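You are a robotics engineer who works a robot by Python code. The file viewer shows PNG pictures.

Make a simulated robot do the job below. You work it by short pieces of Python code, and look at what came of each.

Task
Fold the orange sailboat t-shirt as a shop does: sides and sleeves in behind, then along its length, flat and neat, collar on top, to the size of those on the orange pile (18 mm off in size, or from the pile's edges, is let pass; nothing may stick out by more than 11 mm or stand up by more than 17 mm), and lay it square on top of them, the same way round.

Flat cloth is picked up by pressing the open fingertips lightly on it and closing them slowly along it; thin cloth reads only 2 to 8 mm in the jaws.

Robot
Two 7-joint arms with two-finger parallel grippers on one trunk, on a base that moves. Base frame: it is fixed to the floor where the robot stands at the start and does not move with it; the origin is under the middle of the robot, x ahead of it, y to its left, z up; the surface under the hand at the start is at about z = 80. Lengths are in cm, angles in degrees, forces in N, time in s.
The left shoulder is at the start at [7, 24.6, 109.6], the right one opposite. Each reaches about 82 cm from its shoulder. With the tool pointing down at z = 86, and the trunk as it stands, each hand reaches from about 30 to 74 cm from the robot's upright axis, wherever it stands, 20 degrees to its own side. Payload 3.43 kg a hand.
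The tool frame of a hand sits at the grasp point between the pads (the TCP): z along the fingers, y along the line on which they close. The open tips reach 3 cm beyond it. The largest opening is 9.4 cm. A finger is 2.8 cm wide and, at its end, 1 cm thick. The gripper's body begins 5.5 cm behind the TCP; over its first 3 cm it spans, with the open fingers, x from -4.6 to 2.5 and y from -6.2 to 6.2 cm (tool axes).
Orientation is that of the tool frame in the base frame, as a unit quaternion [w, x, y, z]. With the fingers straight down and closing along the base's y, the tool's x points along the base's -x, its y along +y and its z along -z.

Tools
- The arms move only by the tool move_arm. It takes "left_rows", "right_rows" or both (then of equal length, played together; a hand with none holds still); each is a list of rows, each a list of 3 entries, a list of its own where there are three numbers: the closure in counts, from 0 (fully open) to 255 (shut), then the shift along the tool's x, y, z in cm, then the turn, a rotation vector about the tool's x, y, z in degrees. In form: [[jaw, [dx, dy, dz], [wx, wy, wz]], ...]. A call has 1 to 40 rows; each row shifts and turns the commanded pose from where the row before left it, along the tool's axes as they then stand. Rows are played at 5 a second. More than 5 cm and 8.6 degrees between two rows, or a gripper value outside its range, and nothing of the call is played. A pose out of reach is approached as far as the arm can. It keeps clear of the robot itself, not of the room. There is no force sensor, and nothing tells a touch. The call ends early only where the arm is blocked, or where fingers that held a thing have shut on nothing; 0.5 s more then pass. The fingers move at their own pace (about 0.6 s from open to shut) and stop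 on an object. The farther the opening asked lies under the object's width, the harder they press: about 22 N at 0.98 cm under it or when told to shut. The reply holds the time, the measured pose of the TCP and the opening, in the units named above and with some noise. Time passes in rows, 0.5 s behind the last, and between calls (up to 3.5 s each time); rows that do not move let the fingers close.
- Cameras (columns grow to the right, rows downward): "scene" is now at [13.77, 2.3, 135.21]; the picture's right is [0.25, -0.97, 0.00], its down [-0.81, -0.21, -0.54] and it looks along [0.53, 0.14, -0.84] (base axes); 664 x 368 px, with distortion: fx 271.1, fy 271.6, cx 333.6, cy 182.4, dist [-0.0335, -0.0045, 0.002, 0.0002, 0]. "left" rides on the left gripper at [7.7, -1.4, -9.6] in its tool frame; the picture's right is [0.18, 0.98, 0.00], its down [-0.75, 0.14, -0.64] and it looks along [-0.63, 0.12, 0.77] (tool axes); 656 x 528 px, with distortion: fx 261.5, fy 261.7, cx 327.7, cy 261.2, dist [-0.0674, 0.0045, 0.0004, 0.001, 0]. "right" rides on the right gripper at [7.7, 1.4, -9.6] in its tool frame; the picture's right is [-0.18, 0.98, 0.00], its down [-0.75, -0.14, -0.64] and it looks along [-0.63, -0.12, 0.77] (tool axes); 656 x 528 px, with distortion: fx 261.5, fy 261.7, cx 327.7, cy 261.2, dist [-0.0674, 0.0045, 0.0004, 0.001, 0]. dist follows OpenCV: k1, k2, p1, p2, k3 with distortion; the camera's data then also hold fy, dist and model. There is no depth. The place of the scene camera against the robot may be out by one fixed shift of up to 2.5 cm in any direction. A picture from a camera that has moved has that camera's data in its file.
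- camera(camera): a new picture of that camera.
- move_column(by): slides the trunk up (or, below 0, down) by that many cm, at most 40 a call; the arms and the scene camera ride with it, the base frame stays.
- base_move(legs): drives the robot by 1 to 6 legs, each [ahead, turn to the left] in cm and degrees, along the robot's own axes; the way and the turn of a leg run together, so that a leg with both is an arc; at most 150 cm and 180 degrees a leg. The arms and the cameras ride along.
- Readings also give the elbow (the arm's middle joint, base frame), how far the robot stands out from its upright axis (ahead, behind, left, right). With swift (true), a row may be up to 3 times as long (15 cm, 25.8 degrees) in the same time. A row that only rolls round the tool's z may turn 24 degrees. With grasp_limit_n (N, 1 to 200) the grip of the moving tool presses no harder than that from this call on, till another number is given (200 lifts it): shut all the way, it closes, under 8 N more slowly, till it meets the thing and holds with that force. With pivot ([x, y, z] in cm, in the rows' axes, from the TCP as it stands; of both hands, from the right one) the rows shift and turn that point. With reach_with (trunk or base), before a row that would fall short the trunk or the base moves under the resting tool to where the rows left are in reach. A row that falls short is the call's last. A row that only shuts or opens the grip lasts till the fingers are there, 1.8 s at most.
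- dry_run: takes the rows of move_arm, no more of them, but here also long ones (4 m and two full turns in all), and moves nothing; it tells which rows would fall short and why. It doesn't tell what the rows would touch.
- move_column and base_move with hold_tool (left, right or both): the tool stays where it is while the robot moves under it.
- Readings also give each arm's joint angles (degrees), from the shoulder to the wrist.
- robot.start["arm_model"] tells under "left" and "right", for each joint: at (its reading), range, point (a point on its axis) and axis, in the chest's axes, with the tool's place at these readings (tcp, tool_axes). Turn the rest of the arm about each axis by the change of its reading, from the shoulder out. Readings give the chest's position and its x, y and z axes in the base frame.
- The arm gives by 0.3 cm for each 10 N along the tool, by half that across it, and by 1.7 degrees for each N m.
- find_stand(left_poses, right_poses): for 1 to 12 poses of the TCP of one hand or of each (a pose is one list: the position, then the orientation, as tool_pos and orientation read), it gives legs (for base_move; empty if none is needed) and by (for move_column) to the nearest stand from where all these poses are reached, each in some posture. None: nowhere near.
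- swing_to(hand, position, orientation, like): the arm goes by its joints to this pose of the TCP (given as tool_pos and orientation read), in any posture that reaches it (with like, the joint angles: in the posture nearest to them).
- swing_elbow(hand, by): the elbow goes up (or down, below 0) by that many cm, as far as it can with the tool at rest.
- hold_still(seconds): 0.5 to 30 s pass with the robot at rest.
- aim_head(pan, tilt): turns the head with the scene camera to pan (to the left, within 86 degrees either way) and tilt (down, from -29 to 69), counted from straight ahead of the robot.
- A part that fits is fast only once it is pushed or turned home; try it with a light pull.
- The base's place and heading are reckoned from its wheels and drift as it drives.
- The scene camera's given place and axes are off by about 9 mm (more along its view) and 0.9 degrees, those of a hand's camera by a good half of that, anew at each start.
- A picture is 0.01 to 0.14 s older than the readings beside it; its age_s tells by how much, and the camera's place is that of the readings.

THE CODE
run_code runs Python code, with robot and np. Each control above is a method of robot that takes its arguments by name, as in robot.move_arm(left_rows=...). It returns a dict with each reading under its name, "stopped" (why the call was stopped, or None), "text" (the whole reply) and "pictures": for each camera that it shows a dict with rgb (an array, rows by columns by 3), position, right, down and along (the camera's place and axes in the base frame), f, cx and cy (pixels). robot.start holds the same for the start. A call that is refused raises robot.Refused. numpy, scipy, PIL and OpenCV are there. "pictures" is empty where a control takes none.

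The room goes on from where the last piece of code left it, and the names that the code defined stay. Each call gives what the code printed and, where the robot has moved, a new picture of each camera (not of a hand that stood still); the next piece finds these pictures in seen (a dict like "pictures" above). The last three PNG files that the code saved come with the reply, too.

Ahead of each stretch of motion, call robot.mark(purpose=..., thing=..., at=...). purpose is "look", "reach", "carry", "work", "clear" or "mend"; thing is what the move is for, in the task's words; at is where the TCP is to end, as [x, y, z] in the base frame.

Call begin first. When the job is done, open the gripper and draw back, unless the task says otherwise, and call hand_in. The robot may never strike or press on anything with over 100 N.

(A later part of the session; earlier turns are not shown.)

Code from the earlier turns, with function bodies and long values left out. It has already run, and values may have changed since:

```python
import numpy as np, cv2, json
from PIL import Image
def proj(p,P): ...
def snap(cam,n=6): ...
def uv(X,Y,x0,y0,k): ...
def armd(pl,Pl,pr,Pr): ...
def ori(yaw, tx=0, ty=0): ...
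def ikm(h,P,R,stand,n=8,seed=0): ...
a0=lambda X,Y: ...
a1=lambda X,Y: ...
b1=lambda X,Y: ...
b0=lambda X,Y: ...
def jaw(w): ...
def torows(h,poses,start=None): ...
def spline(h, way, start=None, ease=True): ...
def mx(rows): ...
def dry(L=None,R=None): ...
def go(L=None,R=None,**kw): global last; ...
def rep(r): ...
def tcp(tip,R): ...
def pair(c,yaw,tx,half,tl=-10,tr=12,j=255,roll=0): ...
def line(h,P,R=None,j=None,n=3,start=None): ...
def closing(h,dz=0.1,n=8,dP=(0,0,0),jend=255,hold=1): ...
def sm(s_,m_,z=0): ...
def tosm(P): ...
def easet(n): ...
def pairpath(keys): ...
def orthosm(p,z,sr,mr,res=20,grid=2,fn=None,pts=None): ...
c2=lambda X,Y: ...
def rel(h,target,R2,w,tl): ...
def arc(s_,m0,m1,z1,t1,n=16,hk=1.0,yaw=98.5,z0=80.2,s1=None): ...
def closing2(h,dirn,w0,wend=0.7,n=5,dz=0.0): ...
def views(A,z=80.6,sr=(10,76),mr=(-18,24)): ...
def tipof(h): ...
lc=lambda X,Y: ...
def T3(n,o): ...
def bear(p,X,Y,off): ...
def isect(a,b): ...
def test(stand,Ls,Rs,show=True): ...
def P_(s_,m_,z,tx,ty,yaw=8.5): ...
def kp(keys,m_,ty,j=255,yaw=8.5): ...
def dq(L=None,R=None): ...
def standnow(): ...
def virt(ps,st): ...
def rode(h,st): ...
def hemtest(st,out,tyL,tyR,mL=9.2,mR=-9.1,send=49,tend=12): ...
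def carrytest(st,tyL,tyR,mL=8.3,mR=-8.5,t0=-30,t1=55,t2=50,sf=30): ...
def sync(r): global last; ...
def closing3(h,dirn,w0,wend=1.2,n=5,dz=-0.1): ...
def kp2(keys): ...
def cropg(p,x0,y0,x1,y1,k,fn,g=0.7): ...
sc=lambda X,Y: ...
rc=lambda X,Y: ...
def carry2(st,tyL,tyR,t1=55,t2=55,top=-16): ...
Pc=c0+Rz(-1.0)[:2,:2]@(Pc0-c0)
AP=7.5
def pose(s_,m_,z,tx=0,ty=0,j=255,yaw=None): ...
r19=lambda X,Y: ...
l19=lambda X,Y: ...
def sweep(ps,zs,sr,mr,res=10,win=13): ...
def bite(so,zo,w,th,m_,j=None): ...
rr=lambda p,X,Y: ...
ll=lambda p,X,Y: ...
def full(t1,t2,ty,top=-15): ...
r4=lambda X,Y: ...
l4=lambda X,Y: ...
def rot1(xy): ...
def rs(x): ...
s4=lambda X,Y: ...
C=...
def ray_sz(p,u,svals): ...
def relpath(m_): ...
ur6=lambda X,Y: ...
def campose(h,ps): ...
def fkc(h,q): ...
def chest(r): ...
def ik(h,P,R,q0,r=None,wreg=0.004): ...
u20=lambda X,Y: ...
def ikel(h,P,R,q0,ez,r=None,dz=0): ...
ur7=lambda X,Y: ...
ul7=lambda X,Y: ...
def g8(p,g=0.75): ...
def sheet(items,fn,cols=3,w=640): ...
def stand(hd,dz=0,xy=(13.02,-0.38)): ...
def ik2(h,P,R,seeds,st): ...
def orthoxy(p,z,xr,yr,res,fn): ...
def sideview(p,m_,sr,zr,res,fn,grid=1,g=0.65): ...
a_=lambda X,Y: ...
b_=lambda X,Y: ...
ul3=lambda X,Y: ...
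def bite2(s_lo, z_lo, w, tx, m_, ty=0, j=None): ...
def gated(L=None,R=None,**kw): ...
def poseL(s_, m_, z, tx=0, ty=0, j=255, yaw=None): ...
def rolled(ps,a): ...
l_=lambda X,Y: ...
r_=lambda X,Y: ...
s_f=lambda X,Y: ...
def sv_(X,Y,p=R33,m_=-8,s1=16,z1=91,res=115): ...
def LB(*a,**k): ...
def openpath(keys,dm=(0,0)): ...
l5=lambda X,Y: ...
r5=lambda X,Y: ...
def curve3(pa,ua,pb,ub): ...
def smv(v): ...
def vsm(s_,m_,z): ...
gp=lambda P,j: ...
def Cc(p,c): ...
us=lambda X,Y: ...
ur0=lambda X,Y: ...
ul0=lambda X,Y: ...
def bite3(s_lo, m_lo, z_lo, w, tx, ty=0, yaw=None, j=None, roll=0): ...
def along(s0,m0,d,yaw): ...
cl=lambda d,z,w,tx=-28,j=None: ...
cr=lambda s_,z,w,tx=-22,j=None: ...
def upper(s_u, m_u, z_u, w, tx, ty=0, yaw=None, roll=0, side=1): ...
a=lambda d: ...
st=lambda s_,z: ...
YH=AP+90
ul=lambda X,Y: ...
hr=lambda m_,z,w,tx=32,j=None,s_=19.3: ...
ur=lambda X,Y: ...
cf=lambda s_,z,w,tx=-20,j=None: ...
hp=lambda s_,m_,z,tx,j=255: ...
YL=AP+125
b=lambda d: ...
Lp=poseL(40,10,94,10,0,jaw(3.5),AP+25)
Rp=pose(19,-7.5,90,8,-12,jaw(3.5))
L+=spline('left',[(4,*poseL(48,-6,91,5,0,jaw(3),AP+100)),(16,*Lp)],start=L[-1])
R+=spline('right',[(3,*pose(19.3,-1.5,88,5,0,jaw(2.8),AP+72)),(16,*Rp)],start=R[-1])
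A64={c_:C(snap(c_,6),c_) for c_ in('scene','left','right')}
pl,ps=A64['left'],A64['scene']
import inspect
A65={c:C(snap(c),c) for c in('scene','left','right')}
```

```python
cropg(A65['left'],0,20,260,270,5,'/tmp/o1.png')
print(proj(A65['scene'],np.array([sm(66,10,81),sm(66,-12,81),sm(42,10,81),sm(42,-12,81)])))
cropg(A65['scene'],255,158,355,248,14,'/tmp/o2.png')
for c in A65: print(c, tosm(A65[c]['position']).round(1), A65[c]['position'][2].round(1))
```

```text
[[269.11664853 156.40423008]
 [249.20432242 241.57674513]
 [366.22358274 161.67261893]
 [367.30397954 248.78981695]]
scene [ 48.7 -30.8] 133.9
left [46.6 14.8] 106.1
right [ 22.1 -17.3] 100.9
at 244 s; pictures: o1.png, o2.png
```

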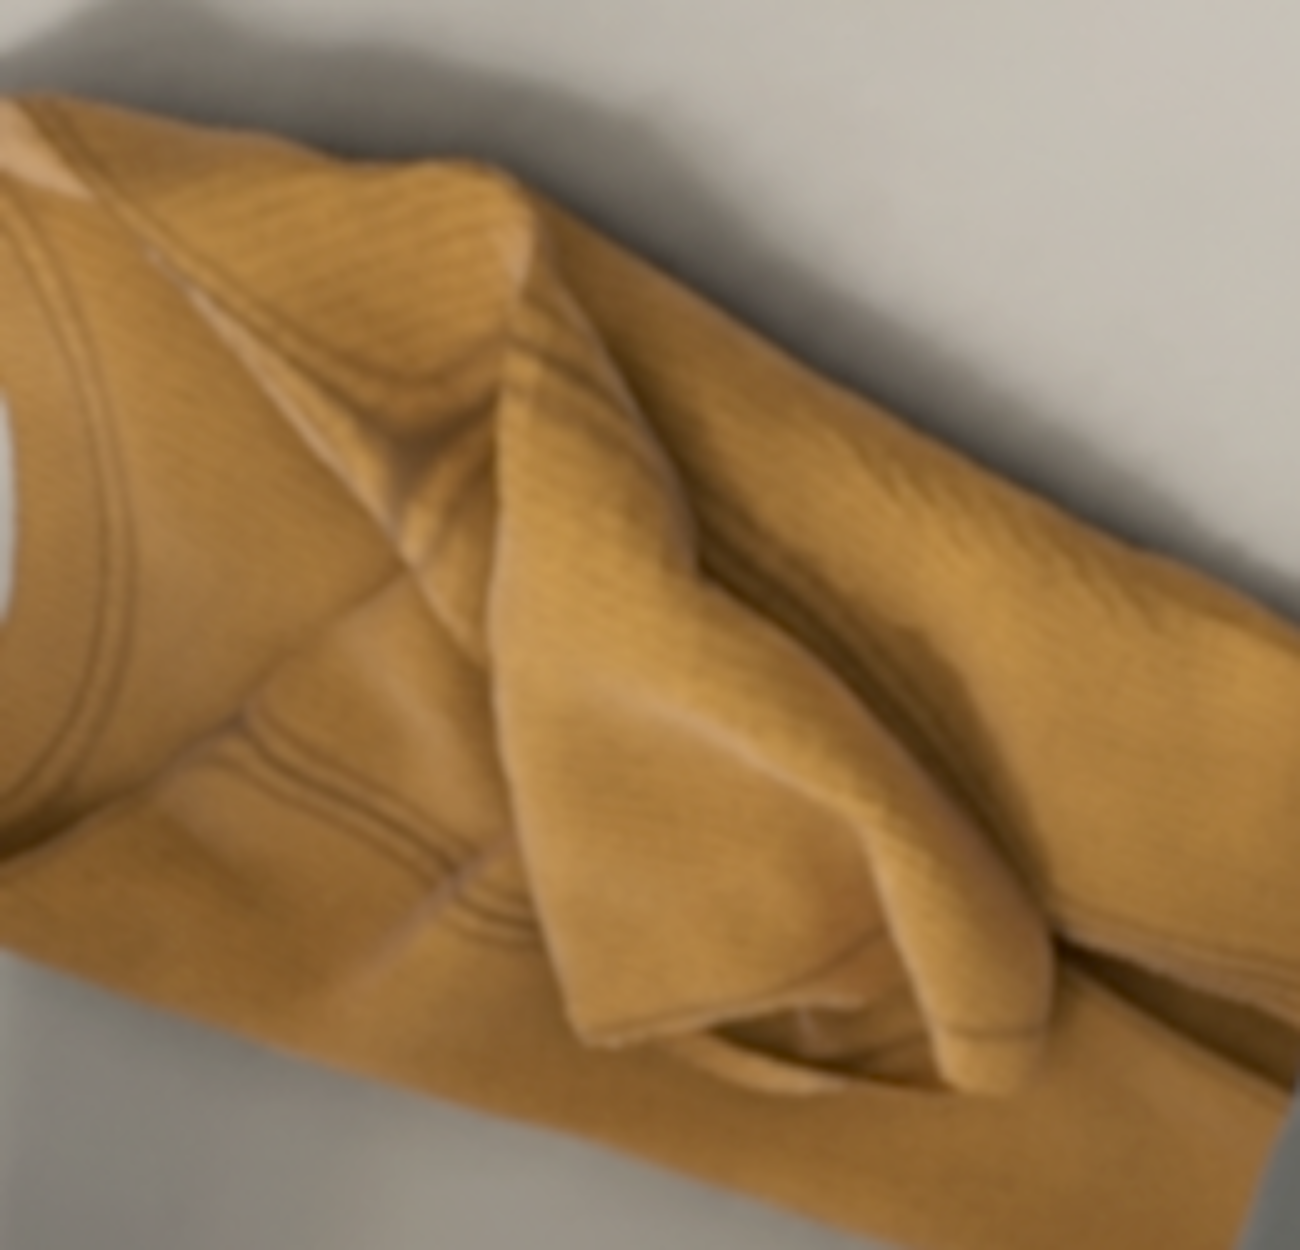

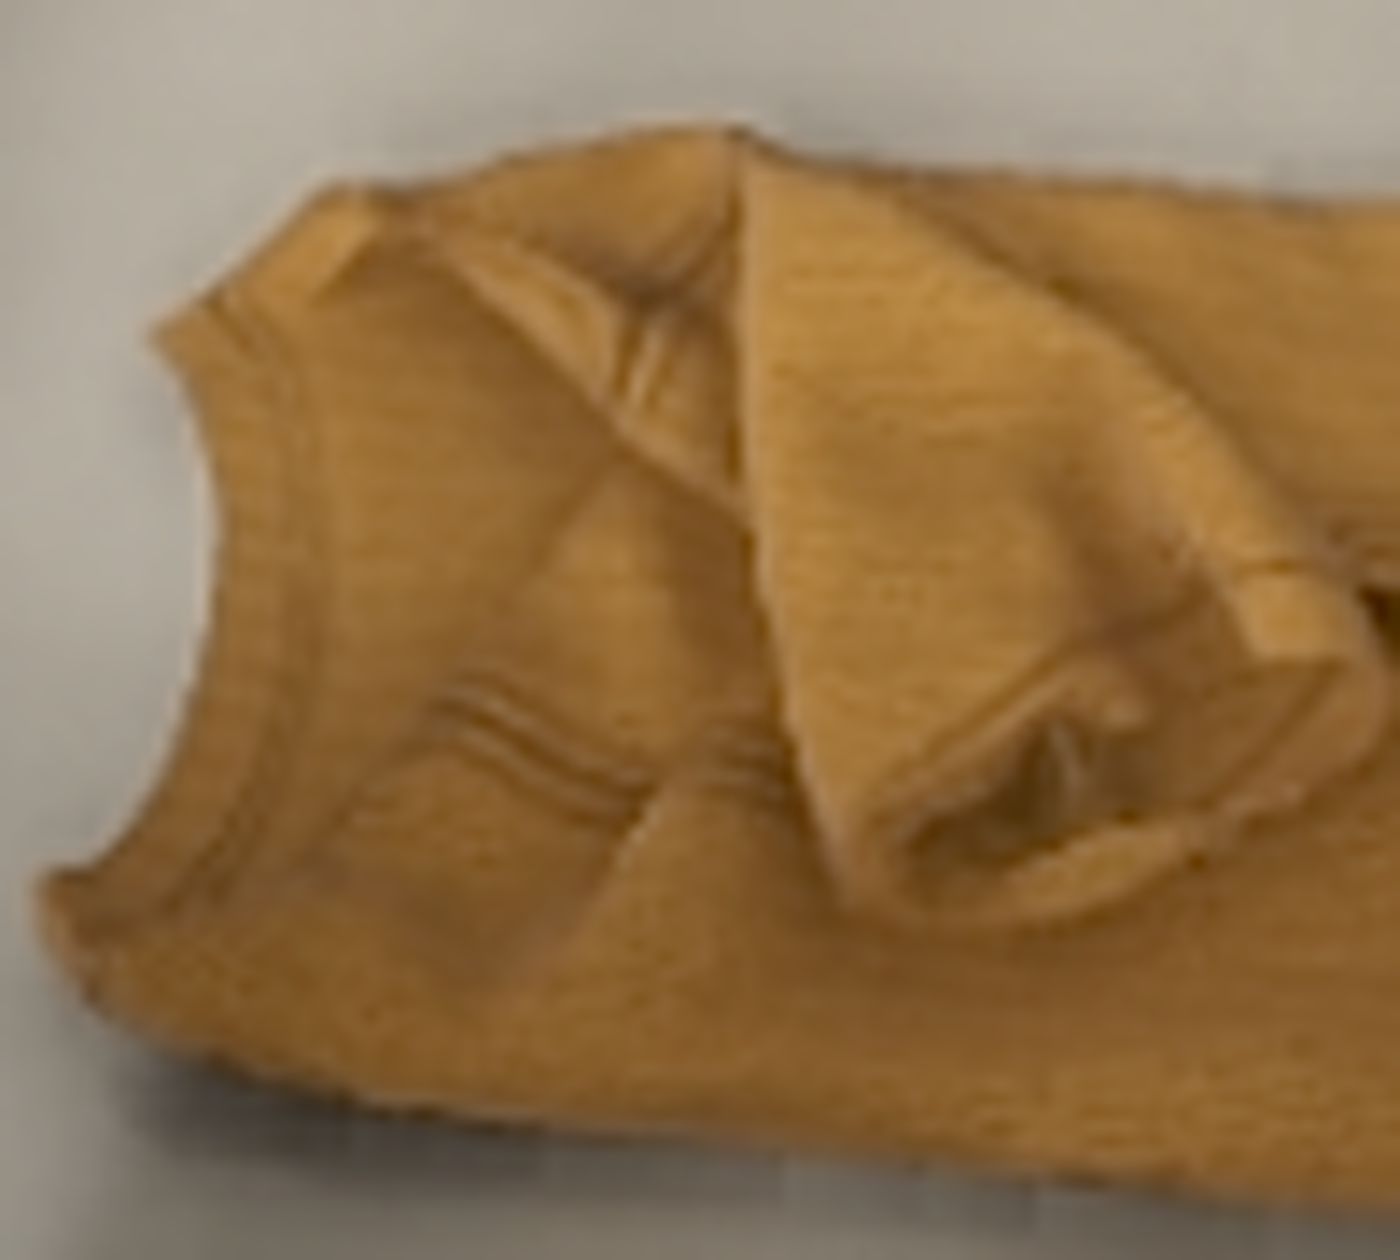

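```python
L_=lambda X,Y:(A65['left'],uv(X,Y,0,20,5)); S_=lambda X,Y:(A65['scene'],uv(X,Y,255,158,14))
T3('peak',[L_(520,200),S_(735,135)])
T3('cuff +s',[L_(595,1040),S_(850,890)])
T3('cuff lip ridge2',[L_(950,1085),S_(1260,655)])
T3('cuff seam ridge2',[L_(940,1030),S_(1230,575)])
T3('valley',[L_(400,450),S_(650,295)])
T3('near seam',[L_(240,715),S_(450,690)])
T3('near seam2',[L_(465,875),S_(660,790)])
T3('lip mid',[L_(860,1000),S_(1135,715)])
T3('edge',[L_(415,565),S_(620,430)])
T3('ridge mid',[L_(860,810),S_(1130,470)])
print('ridge1')
curve3(A65['left'],[uv(x,y,0,20,5) for x,y in[(515,300),(500,420),(492,620),(515,800),(560,960)]],A65['scene'],[uv(x,y,255,158,14) for x,y in[(738,140),(742,350),(755,540),(790,730),(850,890)]])
```

```text
peak [56.18  7.14] z 81.26 err 1.1
cuff +s [52.5  -7.03] z 81.77 err 5.0
cuff lip ridge2 [46.33 -3.46] z 83.42 err 6.9
cuff seam ridge2 [46.87 -2.19] z 83.54 err 6.8
valley [56.9   3.12] z 82.14 err 4.1
near seam [59.31 -3.61] z 80.79 err 4.3
near seam2 [55.62 -5.12] z 80.75 err 6.1
lip mid [48.32 -3.69] z 81.61 err 5.4
edge [56.99  0.95] z 81.31 err 6.8
ridge mid [49.04  0.55] z 81.89 err 1.1
ridge1
[102.  80.] [56.   5.6] 80.9 e 0.0
[100. 104.] [55.8  3.9] 81.2 e 0.2
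[ 98. 144.] [55.3  0.5] 81.2 e 0.0
[102. 180.] [54.5 -2.9] 80.9 e 0.0
[112. 212.] [53.2 -6.2] 80.9 e 0.0
at 244 s; pictures: none, as the robot has not moved
```

```python
def shiftcam(p,ds,dm=0,dz=0):
    q=dict(p); q['position']=p['position']+(sm(ds,dm,dz)-sm(0,0,0)); return q
Sc=shiftcam(A65['scene'],-0.95)
S_=lambda X,Y:(Sc,uv(X,Y,255,158,14))
for n,a,b in [('peak',(520,200),(735,135)),('cuff +s',(595,1040),(850,890)),('cuff lip r2',(950,1085),(1260,655)),('cuff seam r2',(940,1030),(1230,575)),('valley',(400,450),(650,295)),('near seam',(240,715),(450,690)),('near seam2',(465,875),(660,790)),('lip mid',(860,1000),(1135,715)),('edge',(415,565),(620,430)),('ridge mid',(860,810),(1180,540)),('flap edge',(1060,930),(1330,540))]:
    T3(n,[L_(*a),S_(*b)])
print('ridge1')
curve3(A65['left'],[uv(x,y,0,20,5) for x,y in[(515,300),(500,420),(492,620),(515,800),(560,960)]],Sc,[uv(x,y,255,158,14) for x,y in[(738,140),(742,350),(755,540),(790,730),(850,890)]])
```

```text
peak [55.63  7.16] z 81.5 err 5.4
cuff +s [52.01 -6.97] z 81.82 err 0.2
cuff lip r2 [45.85 -3.47] z 83.42 err 2.0
cuff seam r2 [46.39 -2.19] z 83.55 err 1.8
valley [56.35  3.18] z 82.32 err 2.6
near seam [58.77 -3.51] z 80.92 err 1.7
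near seam2 [55.11 -5.04] z 80.83 err 0.6
lip mid [47.84 -3.68] z 81.64 err 0.5
edge [56.46  1.02] z 81.46 err 0.5
ridge mid [ 4.818e+01 -4.000e-02] z 80.98 err 8.9
flap edge [44.94 -0.29] z 81.5 err 0.1
ridge1
[102.  80.] [55.2  6.2] 82.6 e 2.5
[100. 104.] [54.8  5. ] 83.7 e 0.2
[ 98. 144.] [54.5  1.9] 83.5 e 0.0
[102. 180.] [53.9 -1.6] 82.7 e 0.2
[112. 212.] [52.9 -5.1] 82.1 e 0.1
at 244 s; pictures: none, as the robot has not moved
```

```python
y30=AP+28
W=spline('left',[(4,*poseL(45.0,-0.5,86.5,8,0,jaw(4.6),y30)),(8,*poseL(45.4,-1.7,82.1,8,0,jaw(4.6),y30))])
print(dq(W))
robot.mark(purpose='mend',thing='far sleeve of the orange sailboat t-shirt',at=W[-1][0].tolist())
r=gated(W)
p=C(snap('left',3),'left'); cropg(p,130,60,480,340,4,'/tmp/o1.png'); B1=p
```

```text
every row is in reach
every row is in reach {'left': (np.float64(4.72), np.float64(1.14))}
t 245.7 stopped None chest [13.01, -0.39, 109.61]
left [55.35  0.8  85.11] off [0.06 0.05 0.04] [-0.  -0.1 -0.1] w 4.65 q [99.7, 31.5, 71.0, 114.9, -70.3, -79.3, -35.1] elbow [48.2, 34.8, 113.1]
right [ 52.56 -26.2   92.87] off [ 0.01 -0.   -0.04] [-0.1  0.2  0.2] w 3.47 q [102.3, 68.7, 80.7, 134.4, -65.8, -106.7, 87.4] elbow [29.8, -52.1, 112.0]
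at 246 s; pictures: scene, left, o1.png
```

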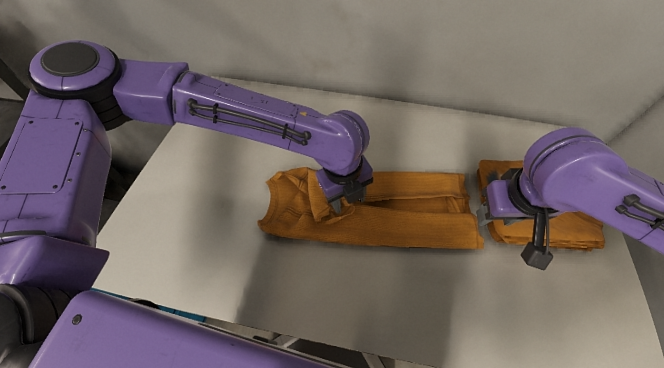

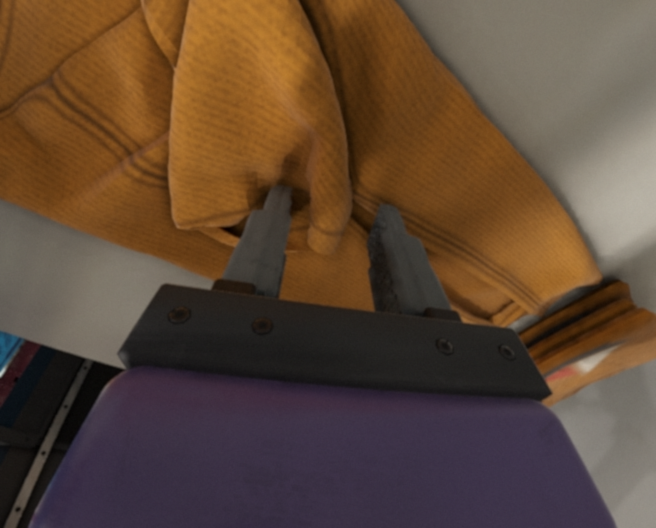

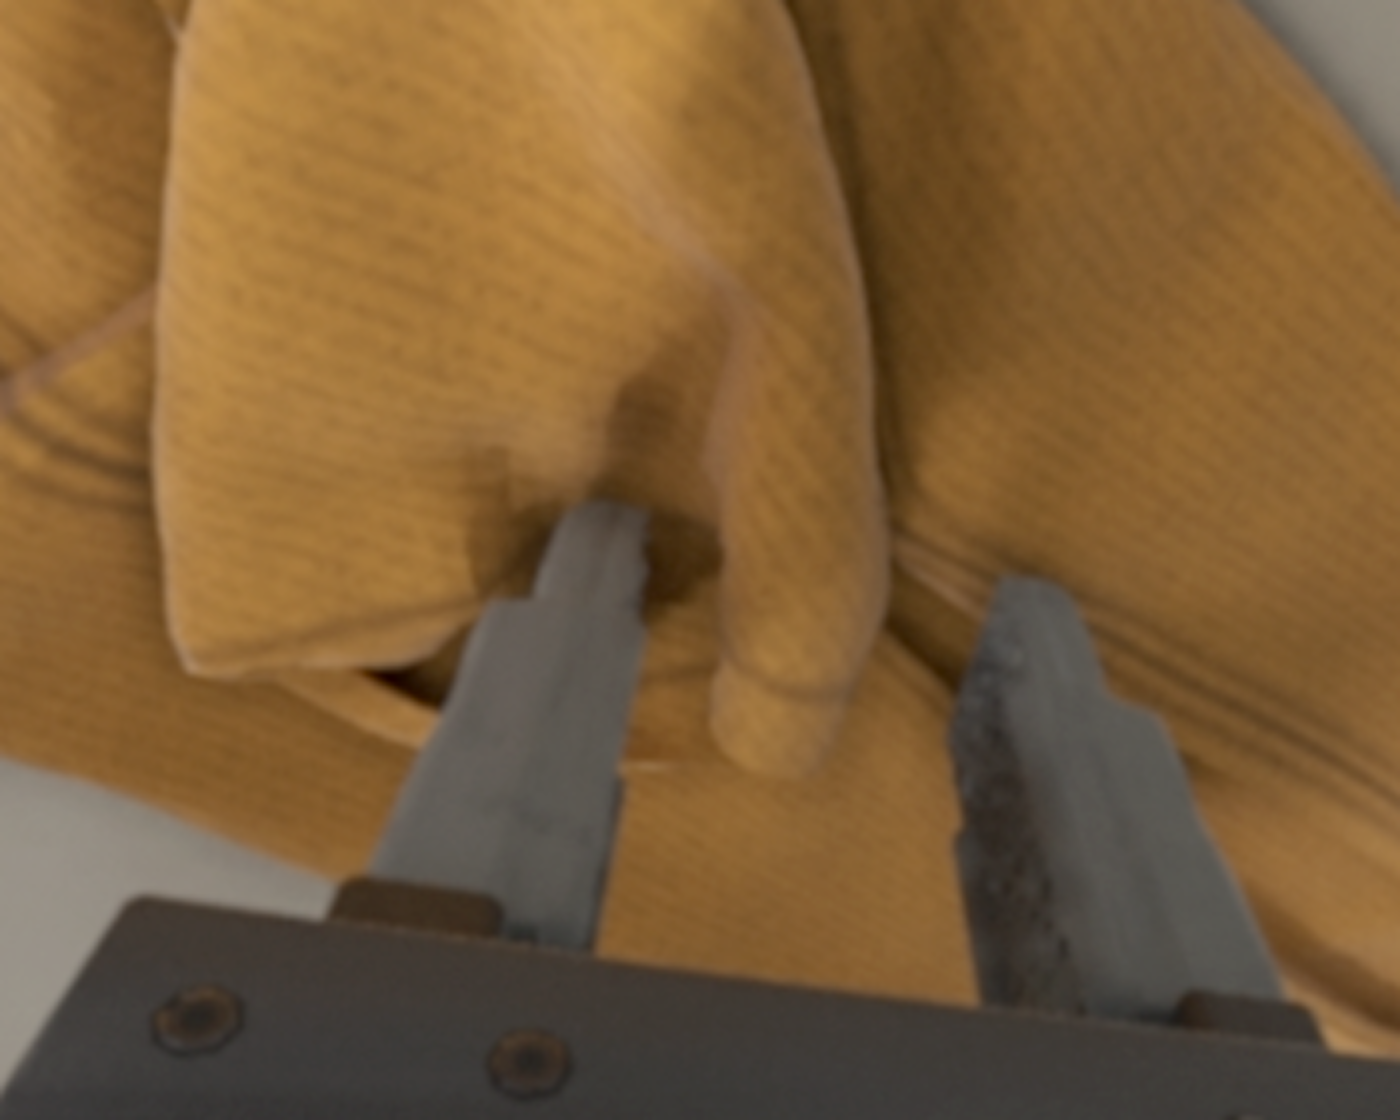

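```python
W=spline('left',[(4,*poseL(44.7,-1.4,82.0,8,0,255,y30)),(6,*poseL(44.5,-1.4,82.0,8,0,255,y30))],ease=False)
W+=spline('left',[(5,*poseL(42.2,-2.2,81.9,4,0,255,y30))],start=W[-1])
robot.mark(purpose='mend',thing='far sleeve of the orange sailboat t-shirt',at=W[-1][0].tolist())
r=gated(W)
A66={c:C(snap(c,4),c) for c in('scene','left')}
orthosm(A66['scene'],80.7,(30,70),(-14,12),res=36,fn='/tmp/o1.png')
```

```text
every row is in reach {'left': (np.float64(0.77), np.float64(1.19))}
t 248.4 stopped None chest [13.02, -0.37, 109.74]
left [55.37 -2.61 84.98] off [0.04 0.05 0.09] [-0.2  0.3  0.1] w 0.31 q [98.9, 22.4, 71.9, 107.0, -64.3, -83.1, -33.5] elbow [49.7, 30.4, 113.2]
right [ 52.57 -26.19  92.88] off [ 0.02  0.01 -0.03] [-0.2  0.1  0.2] w 3.47 q [102.1, 68.7, 80.6, 134.4, -66.1, -106.5, 87.4] elbow [29.8, -52.1, 112.0]
at 248 s; pictures: scene, left, o1.png
```

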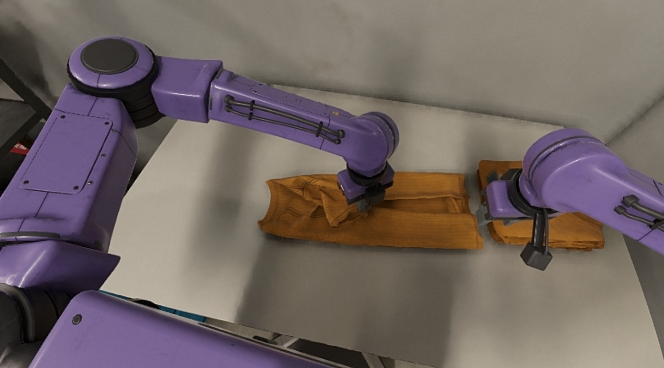

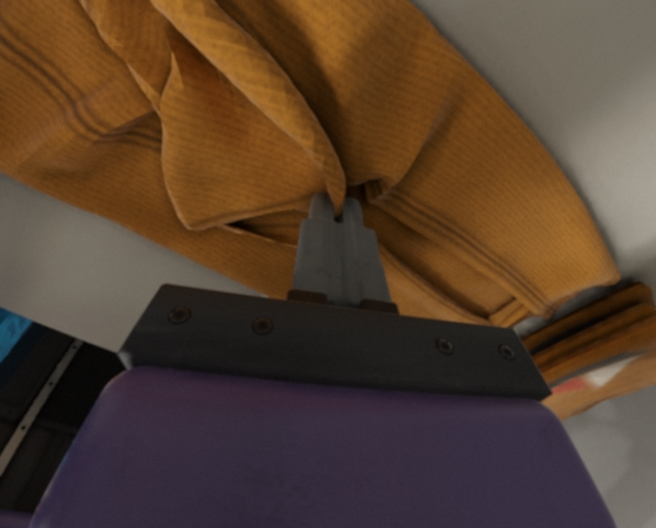

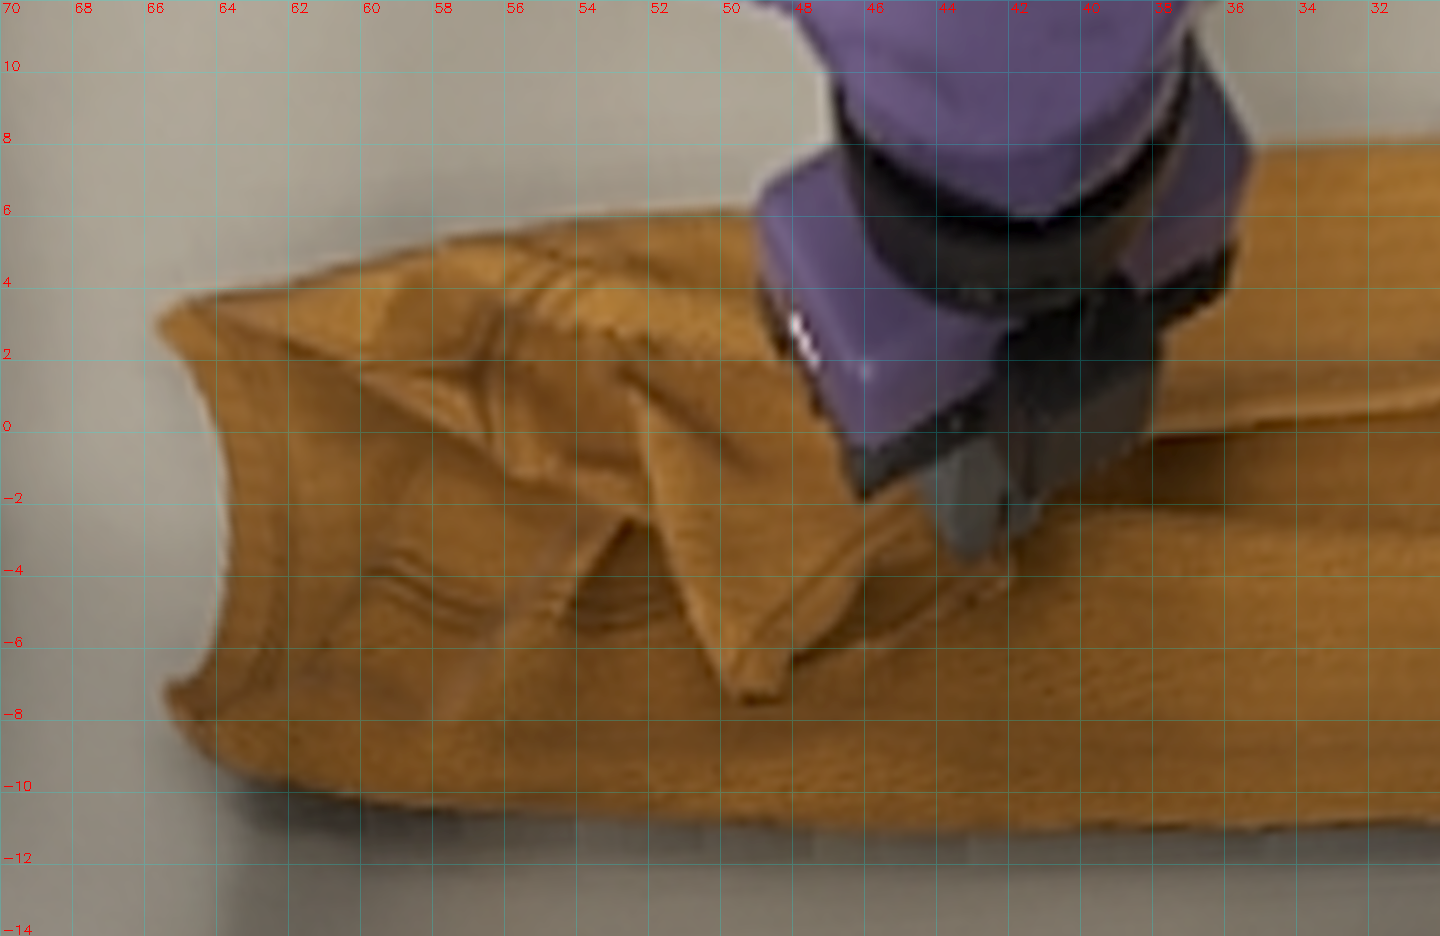

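```python
W=spline('left',[(6,*poseL(46.0,-1.2,82.1,6,0,255,y30))])
W+=spline('left',[(3,*poseL(46.0,-1.2,82.2,6,0,jaw(2.2),y30))],start=W[-1],ease=False)
W+=spline('left',[(3,*poseL(47.5,-0.5,86.5,8,0,jaw(2.6),y30)),(7,*poseL(54,2.0,90,12,0,jaw(3.2),AP+38))],start=W[-1])
robot.mark(purpose='mend',thing='far sleeve of the orange sailboat t-shirt',at=W[-1][0].tolist())
r=gated(W)
A67={c:C(snap(c,5),c) for c in('scene','left')}
orthosm(A67['scene'],80.7,(30,70),(-14,12),res=36,fn='/tmp/o1.png')
cropg(A67['left'],100,40,520,330,4,'/tmp/o2.png')
```

```text
every row is in reach {'left': (np.float64(2.61), np.float64(3.52))}
t 252.8 stopped None chest [13.02, -0.39, 109.67]
left [57.62  9.94 93.01] off [-0.01  0.08  0.08] [-0.1 -0.2 -0. ] w 3.3 q [109.9, 51.9, 72.6, 123.4, -62.2, -84.8, -35.9] elbow [42.0, 43.6, 115.7]
right [ 52.56 -26.2   92.88] off [ 0.01 -0.   -0.03] [-0.1  0.1  0.1] w 3.47 q [102.2, 68.7, 80.6, 134.4, -66.0, -106.6, 87.4] elbow [29.8, -52.1, 112.0]
at 253 s; pictures: scene, left, o1.png, o2.png
```

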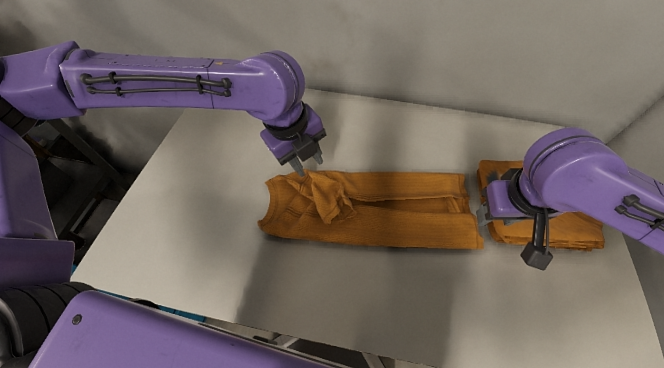

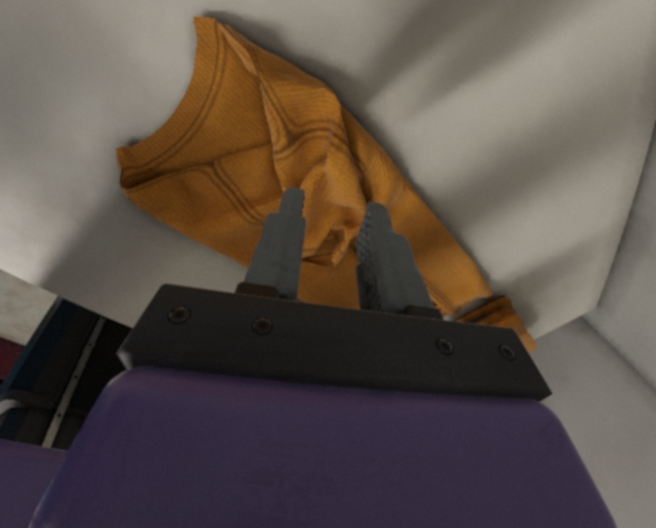

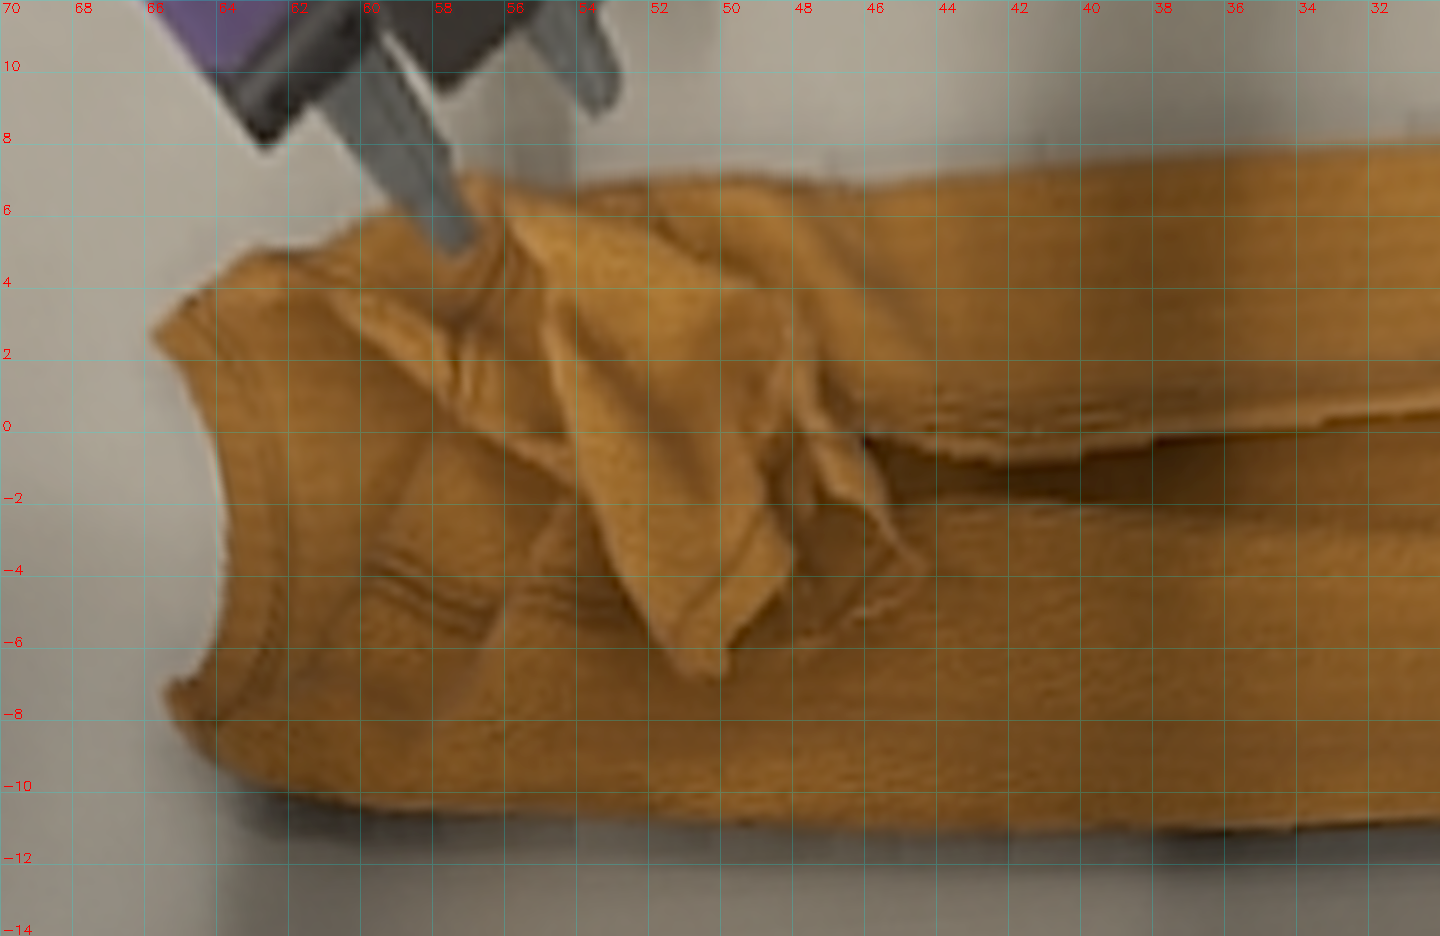

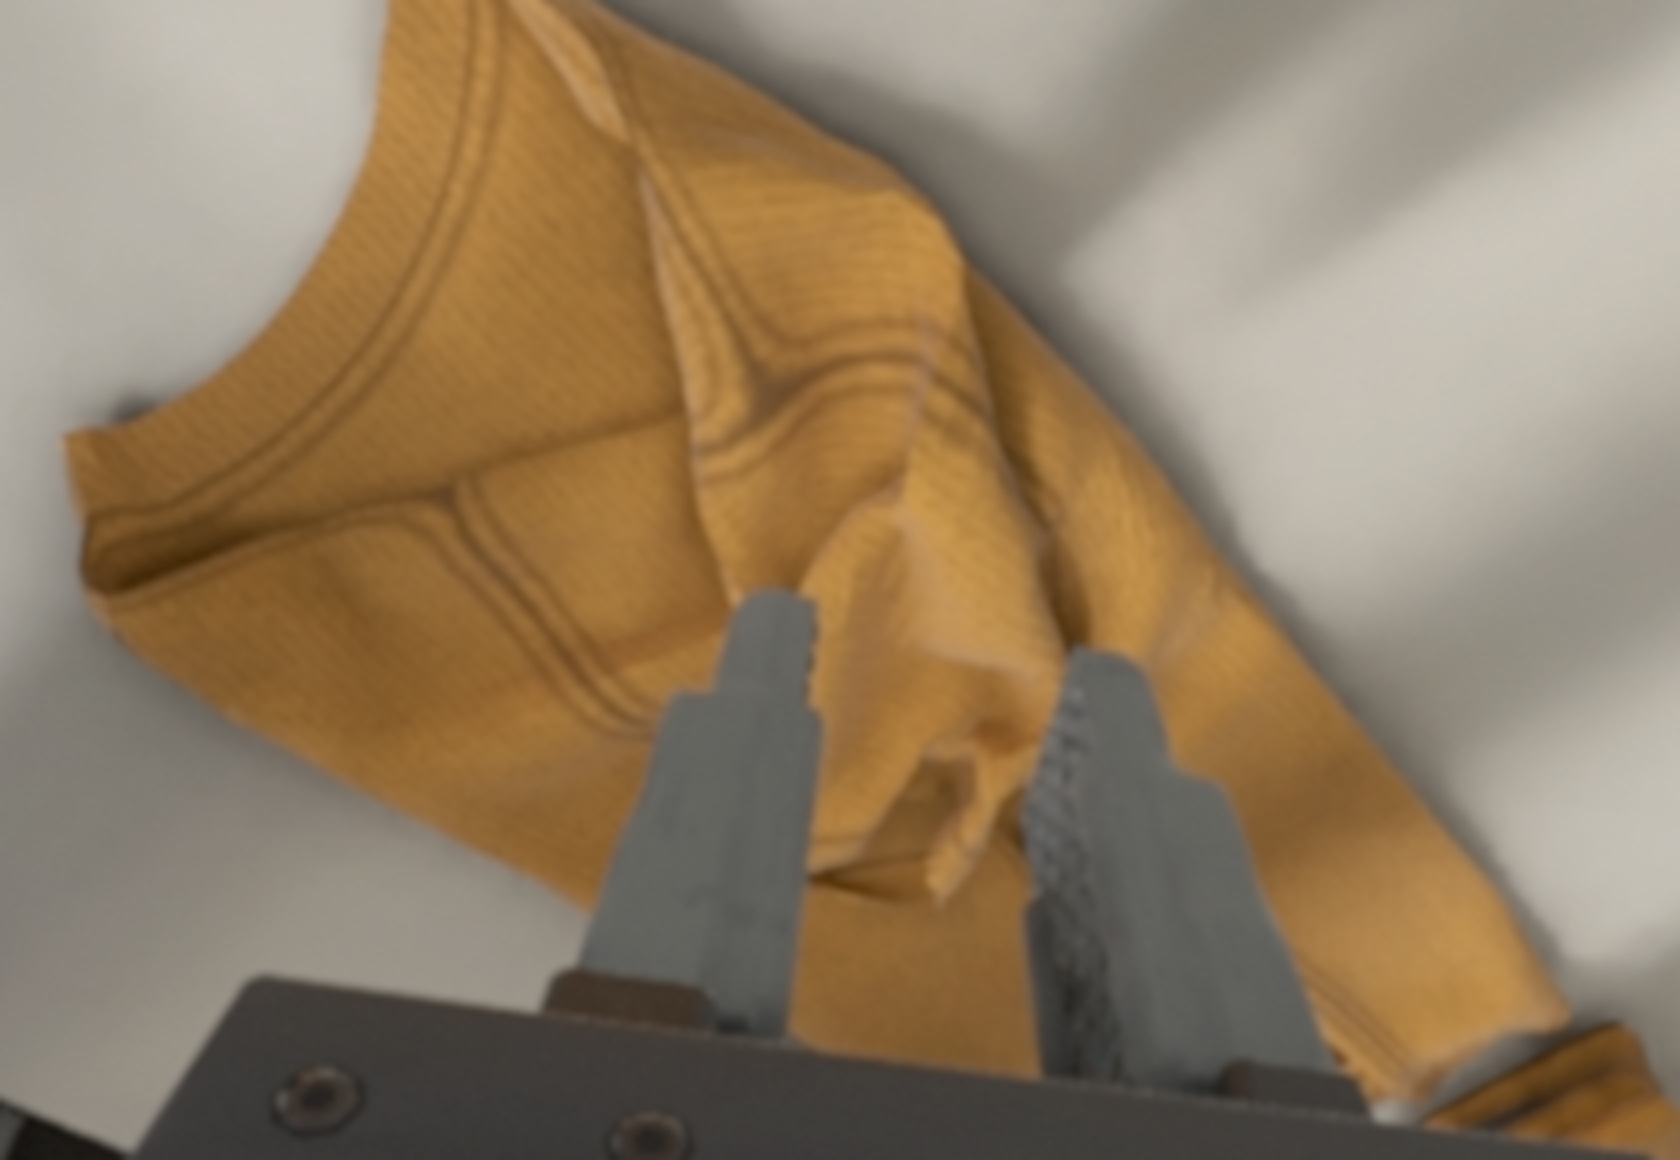

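```python
cropg(A67['scene'],255,158,365,248,14,'/tmp/o2.png')
orthosm(A67['left'],81.5,(42,68),(-12,10),res=50,grid=1,fn='/tmp/o1.png')
print(tosm(A67['left']['position']),A67['left']['position'][2])
```

```text
[61.77024881  4.84679495] 102.06254632049267
at 253 s; pictures: o2.png, o1.png
```

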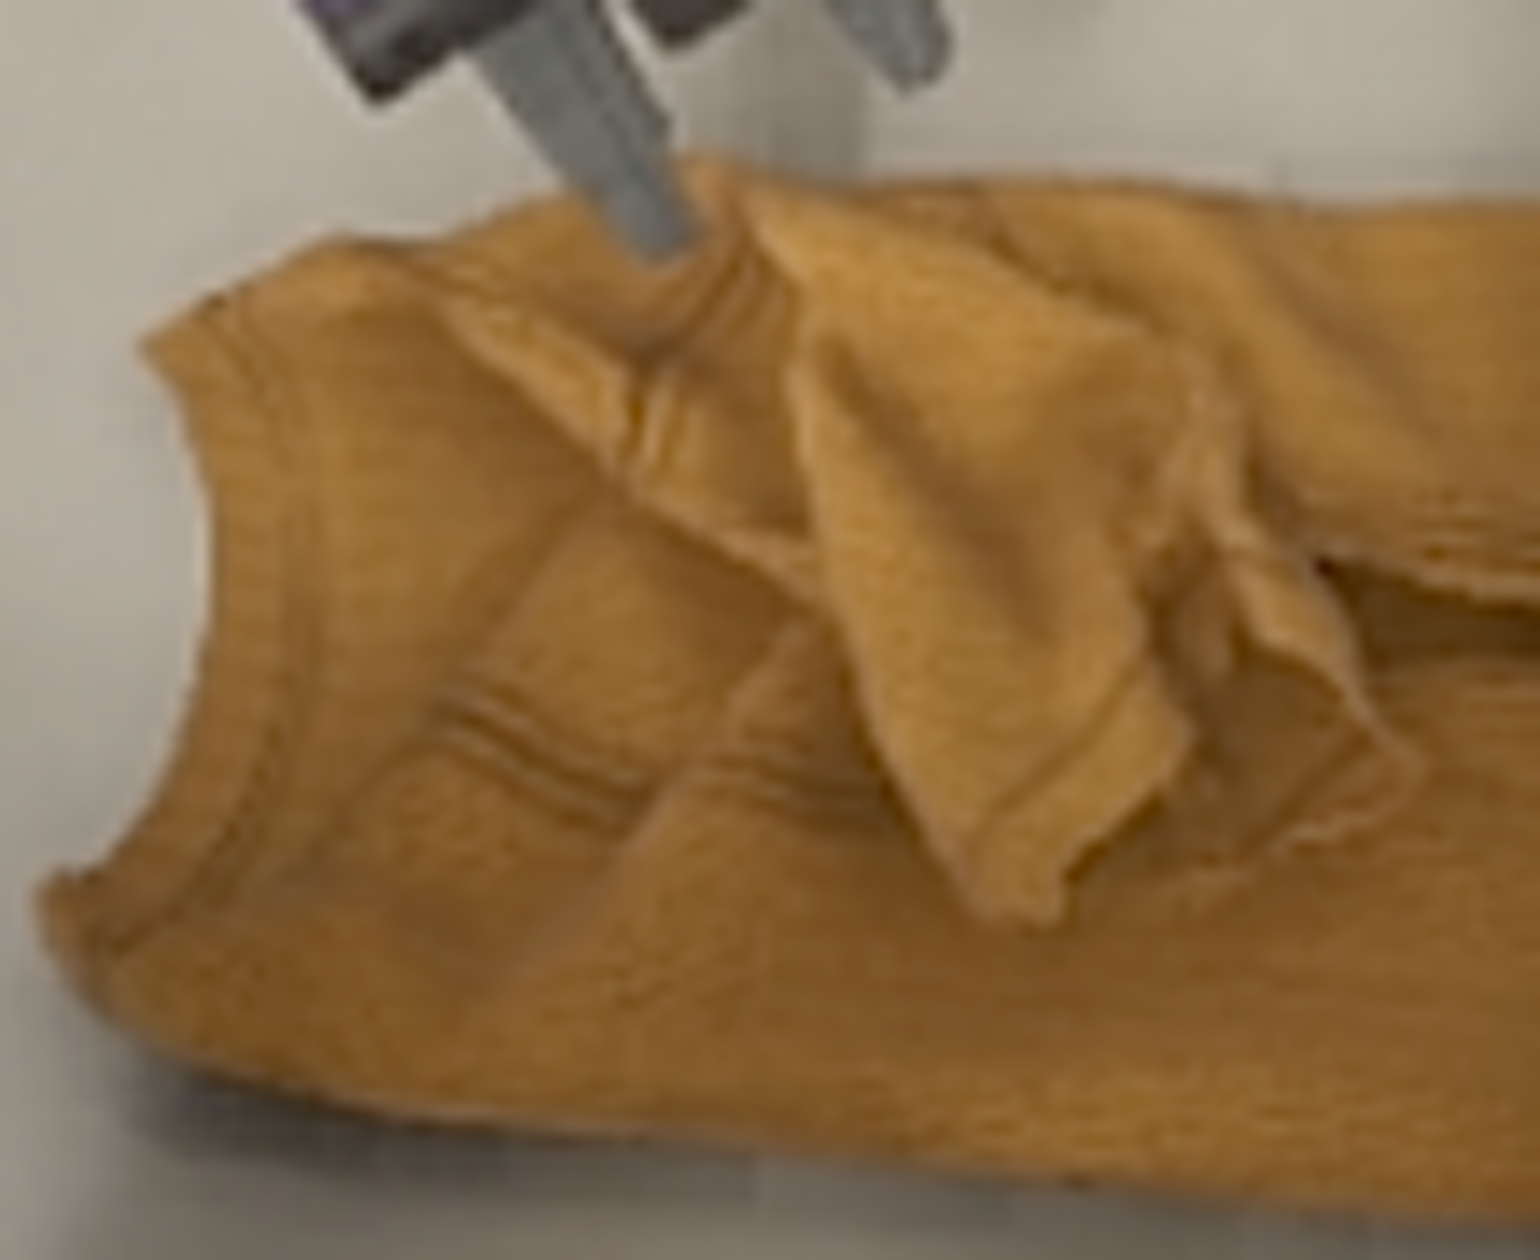

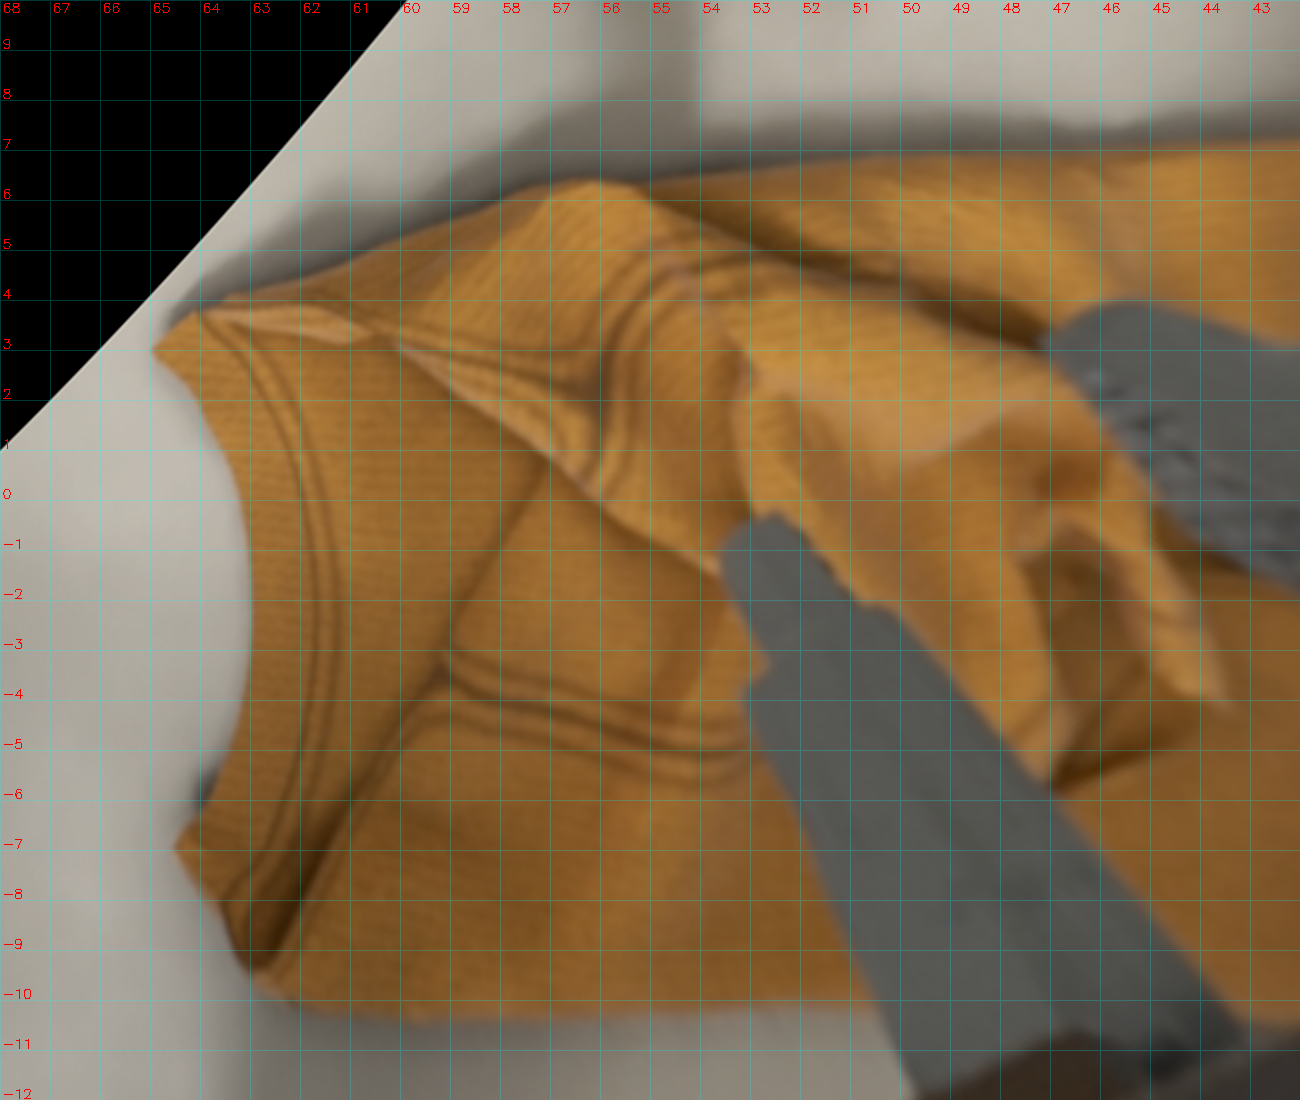

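```python
names=sorted([k for k in globals() if k[0]=='A' and k[1:].isdigit()],key=lambda k:int(k[1:])); print(names)
ims=[]
for k in ['A50','A53','A55','A57','A58','A59','A60','A61','A62','A63']:
    a=globals().get(k)
    if isinstance(a,dict) and 'scene' in a:
        o=orthosm(a['scene'],80.5,(10,72),(-26,26),res=7.5,grid=4); cv2.putText(o,k,(200,380),0,0.8,(0,0,255),2); ims.append(o)
while len(ims)%4: ims.append(np.zeros_like(ims[0]))
Image.fromarray(np.vstack([np.hstack(ims[i:i+4]) for i in range(0,len(ims),4)])).save('/tmp/o1.png')
```

```text
['A0', 'A1', 'A2', 'A3', 'A4', 'A5', 'A6', 'A7', 'A8', 'A9', 'A10', 'A11', 'A12', 'A13', 'A14', 'A15', 'A16', 'A17', 'A18', 'A19', 'A20', 'A21', 'A22', 'A23', 'A24', 'A25', 'A26', 'A27', 'A28', 'A29', 'A30', 'A31', 'A32', 'A33', 'A34', 'A35', 'A36', 'A37', 'A38', 'A39', 'A40', 'A41', 'A42', 'A43', 'A44', 'A45', 'A46', 'A47', 'A48', 'A49', 'A50', 'A51', 'A52', 'A53', 'A54', 'A55', 'A56', 'A57', 'A58', 'A59', 'A60', 'A61', 'A62', 'A63', 'A64', 'A65', 'A66', 'A67']
at 253 s; pictures: o1.png
```

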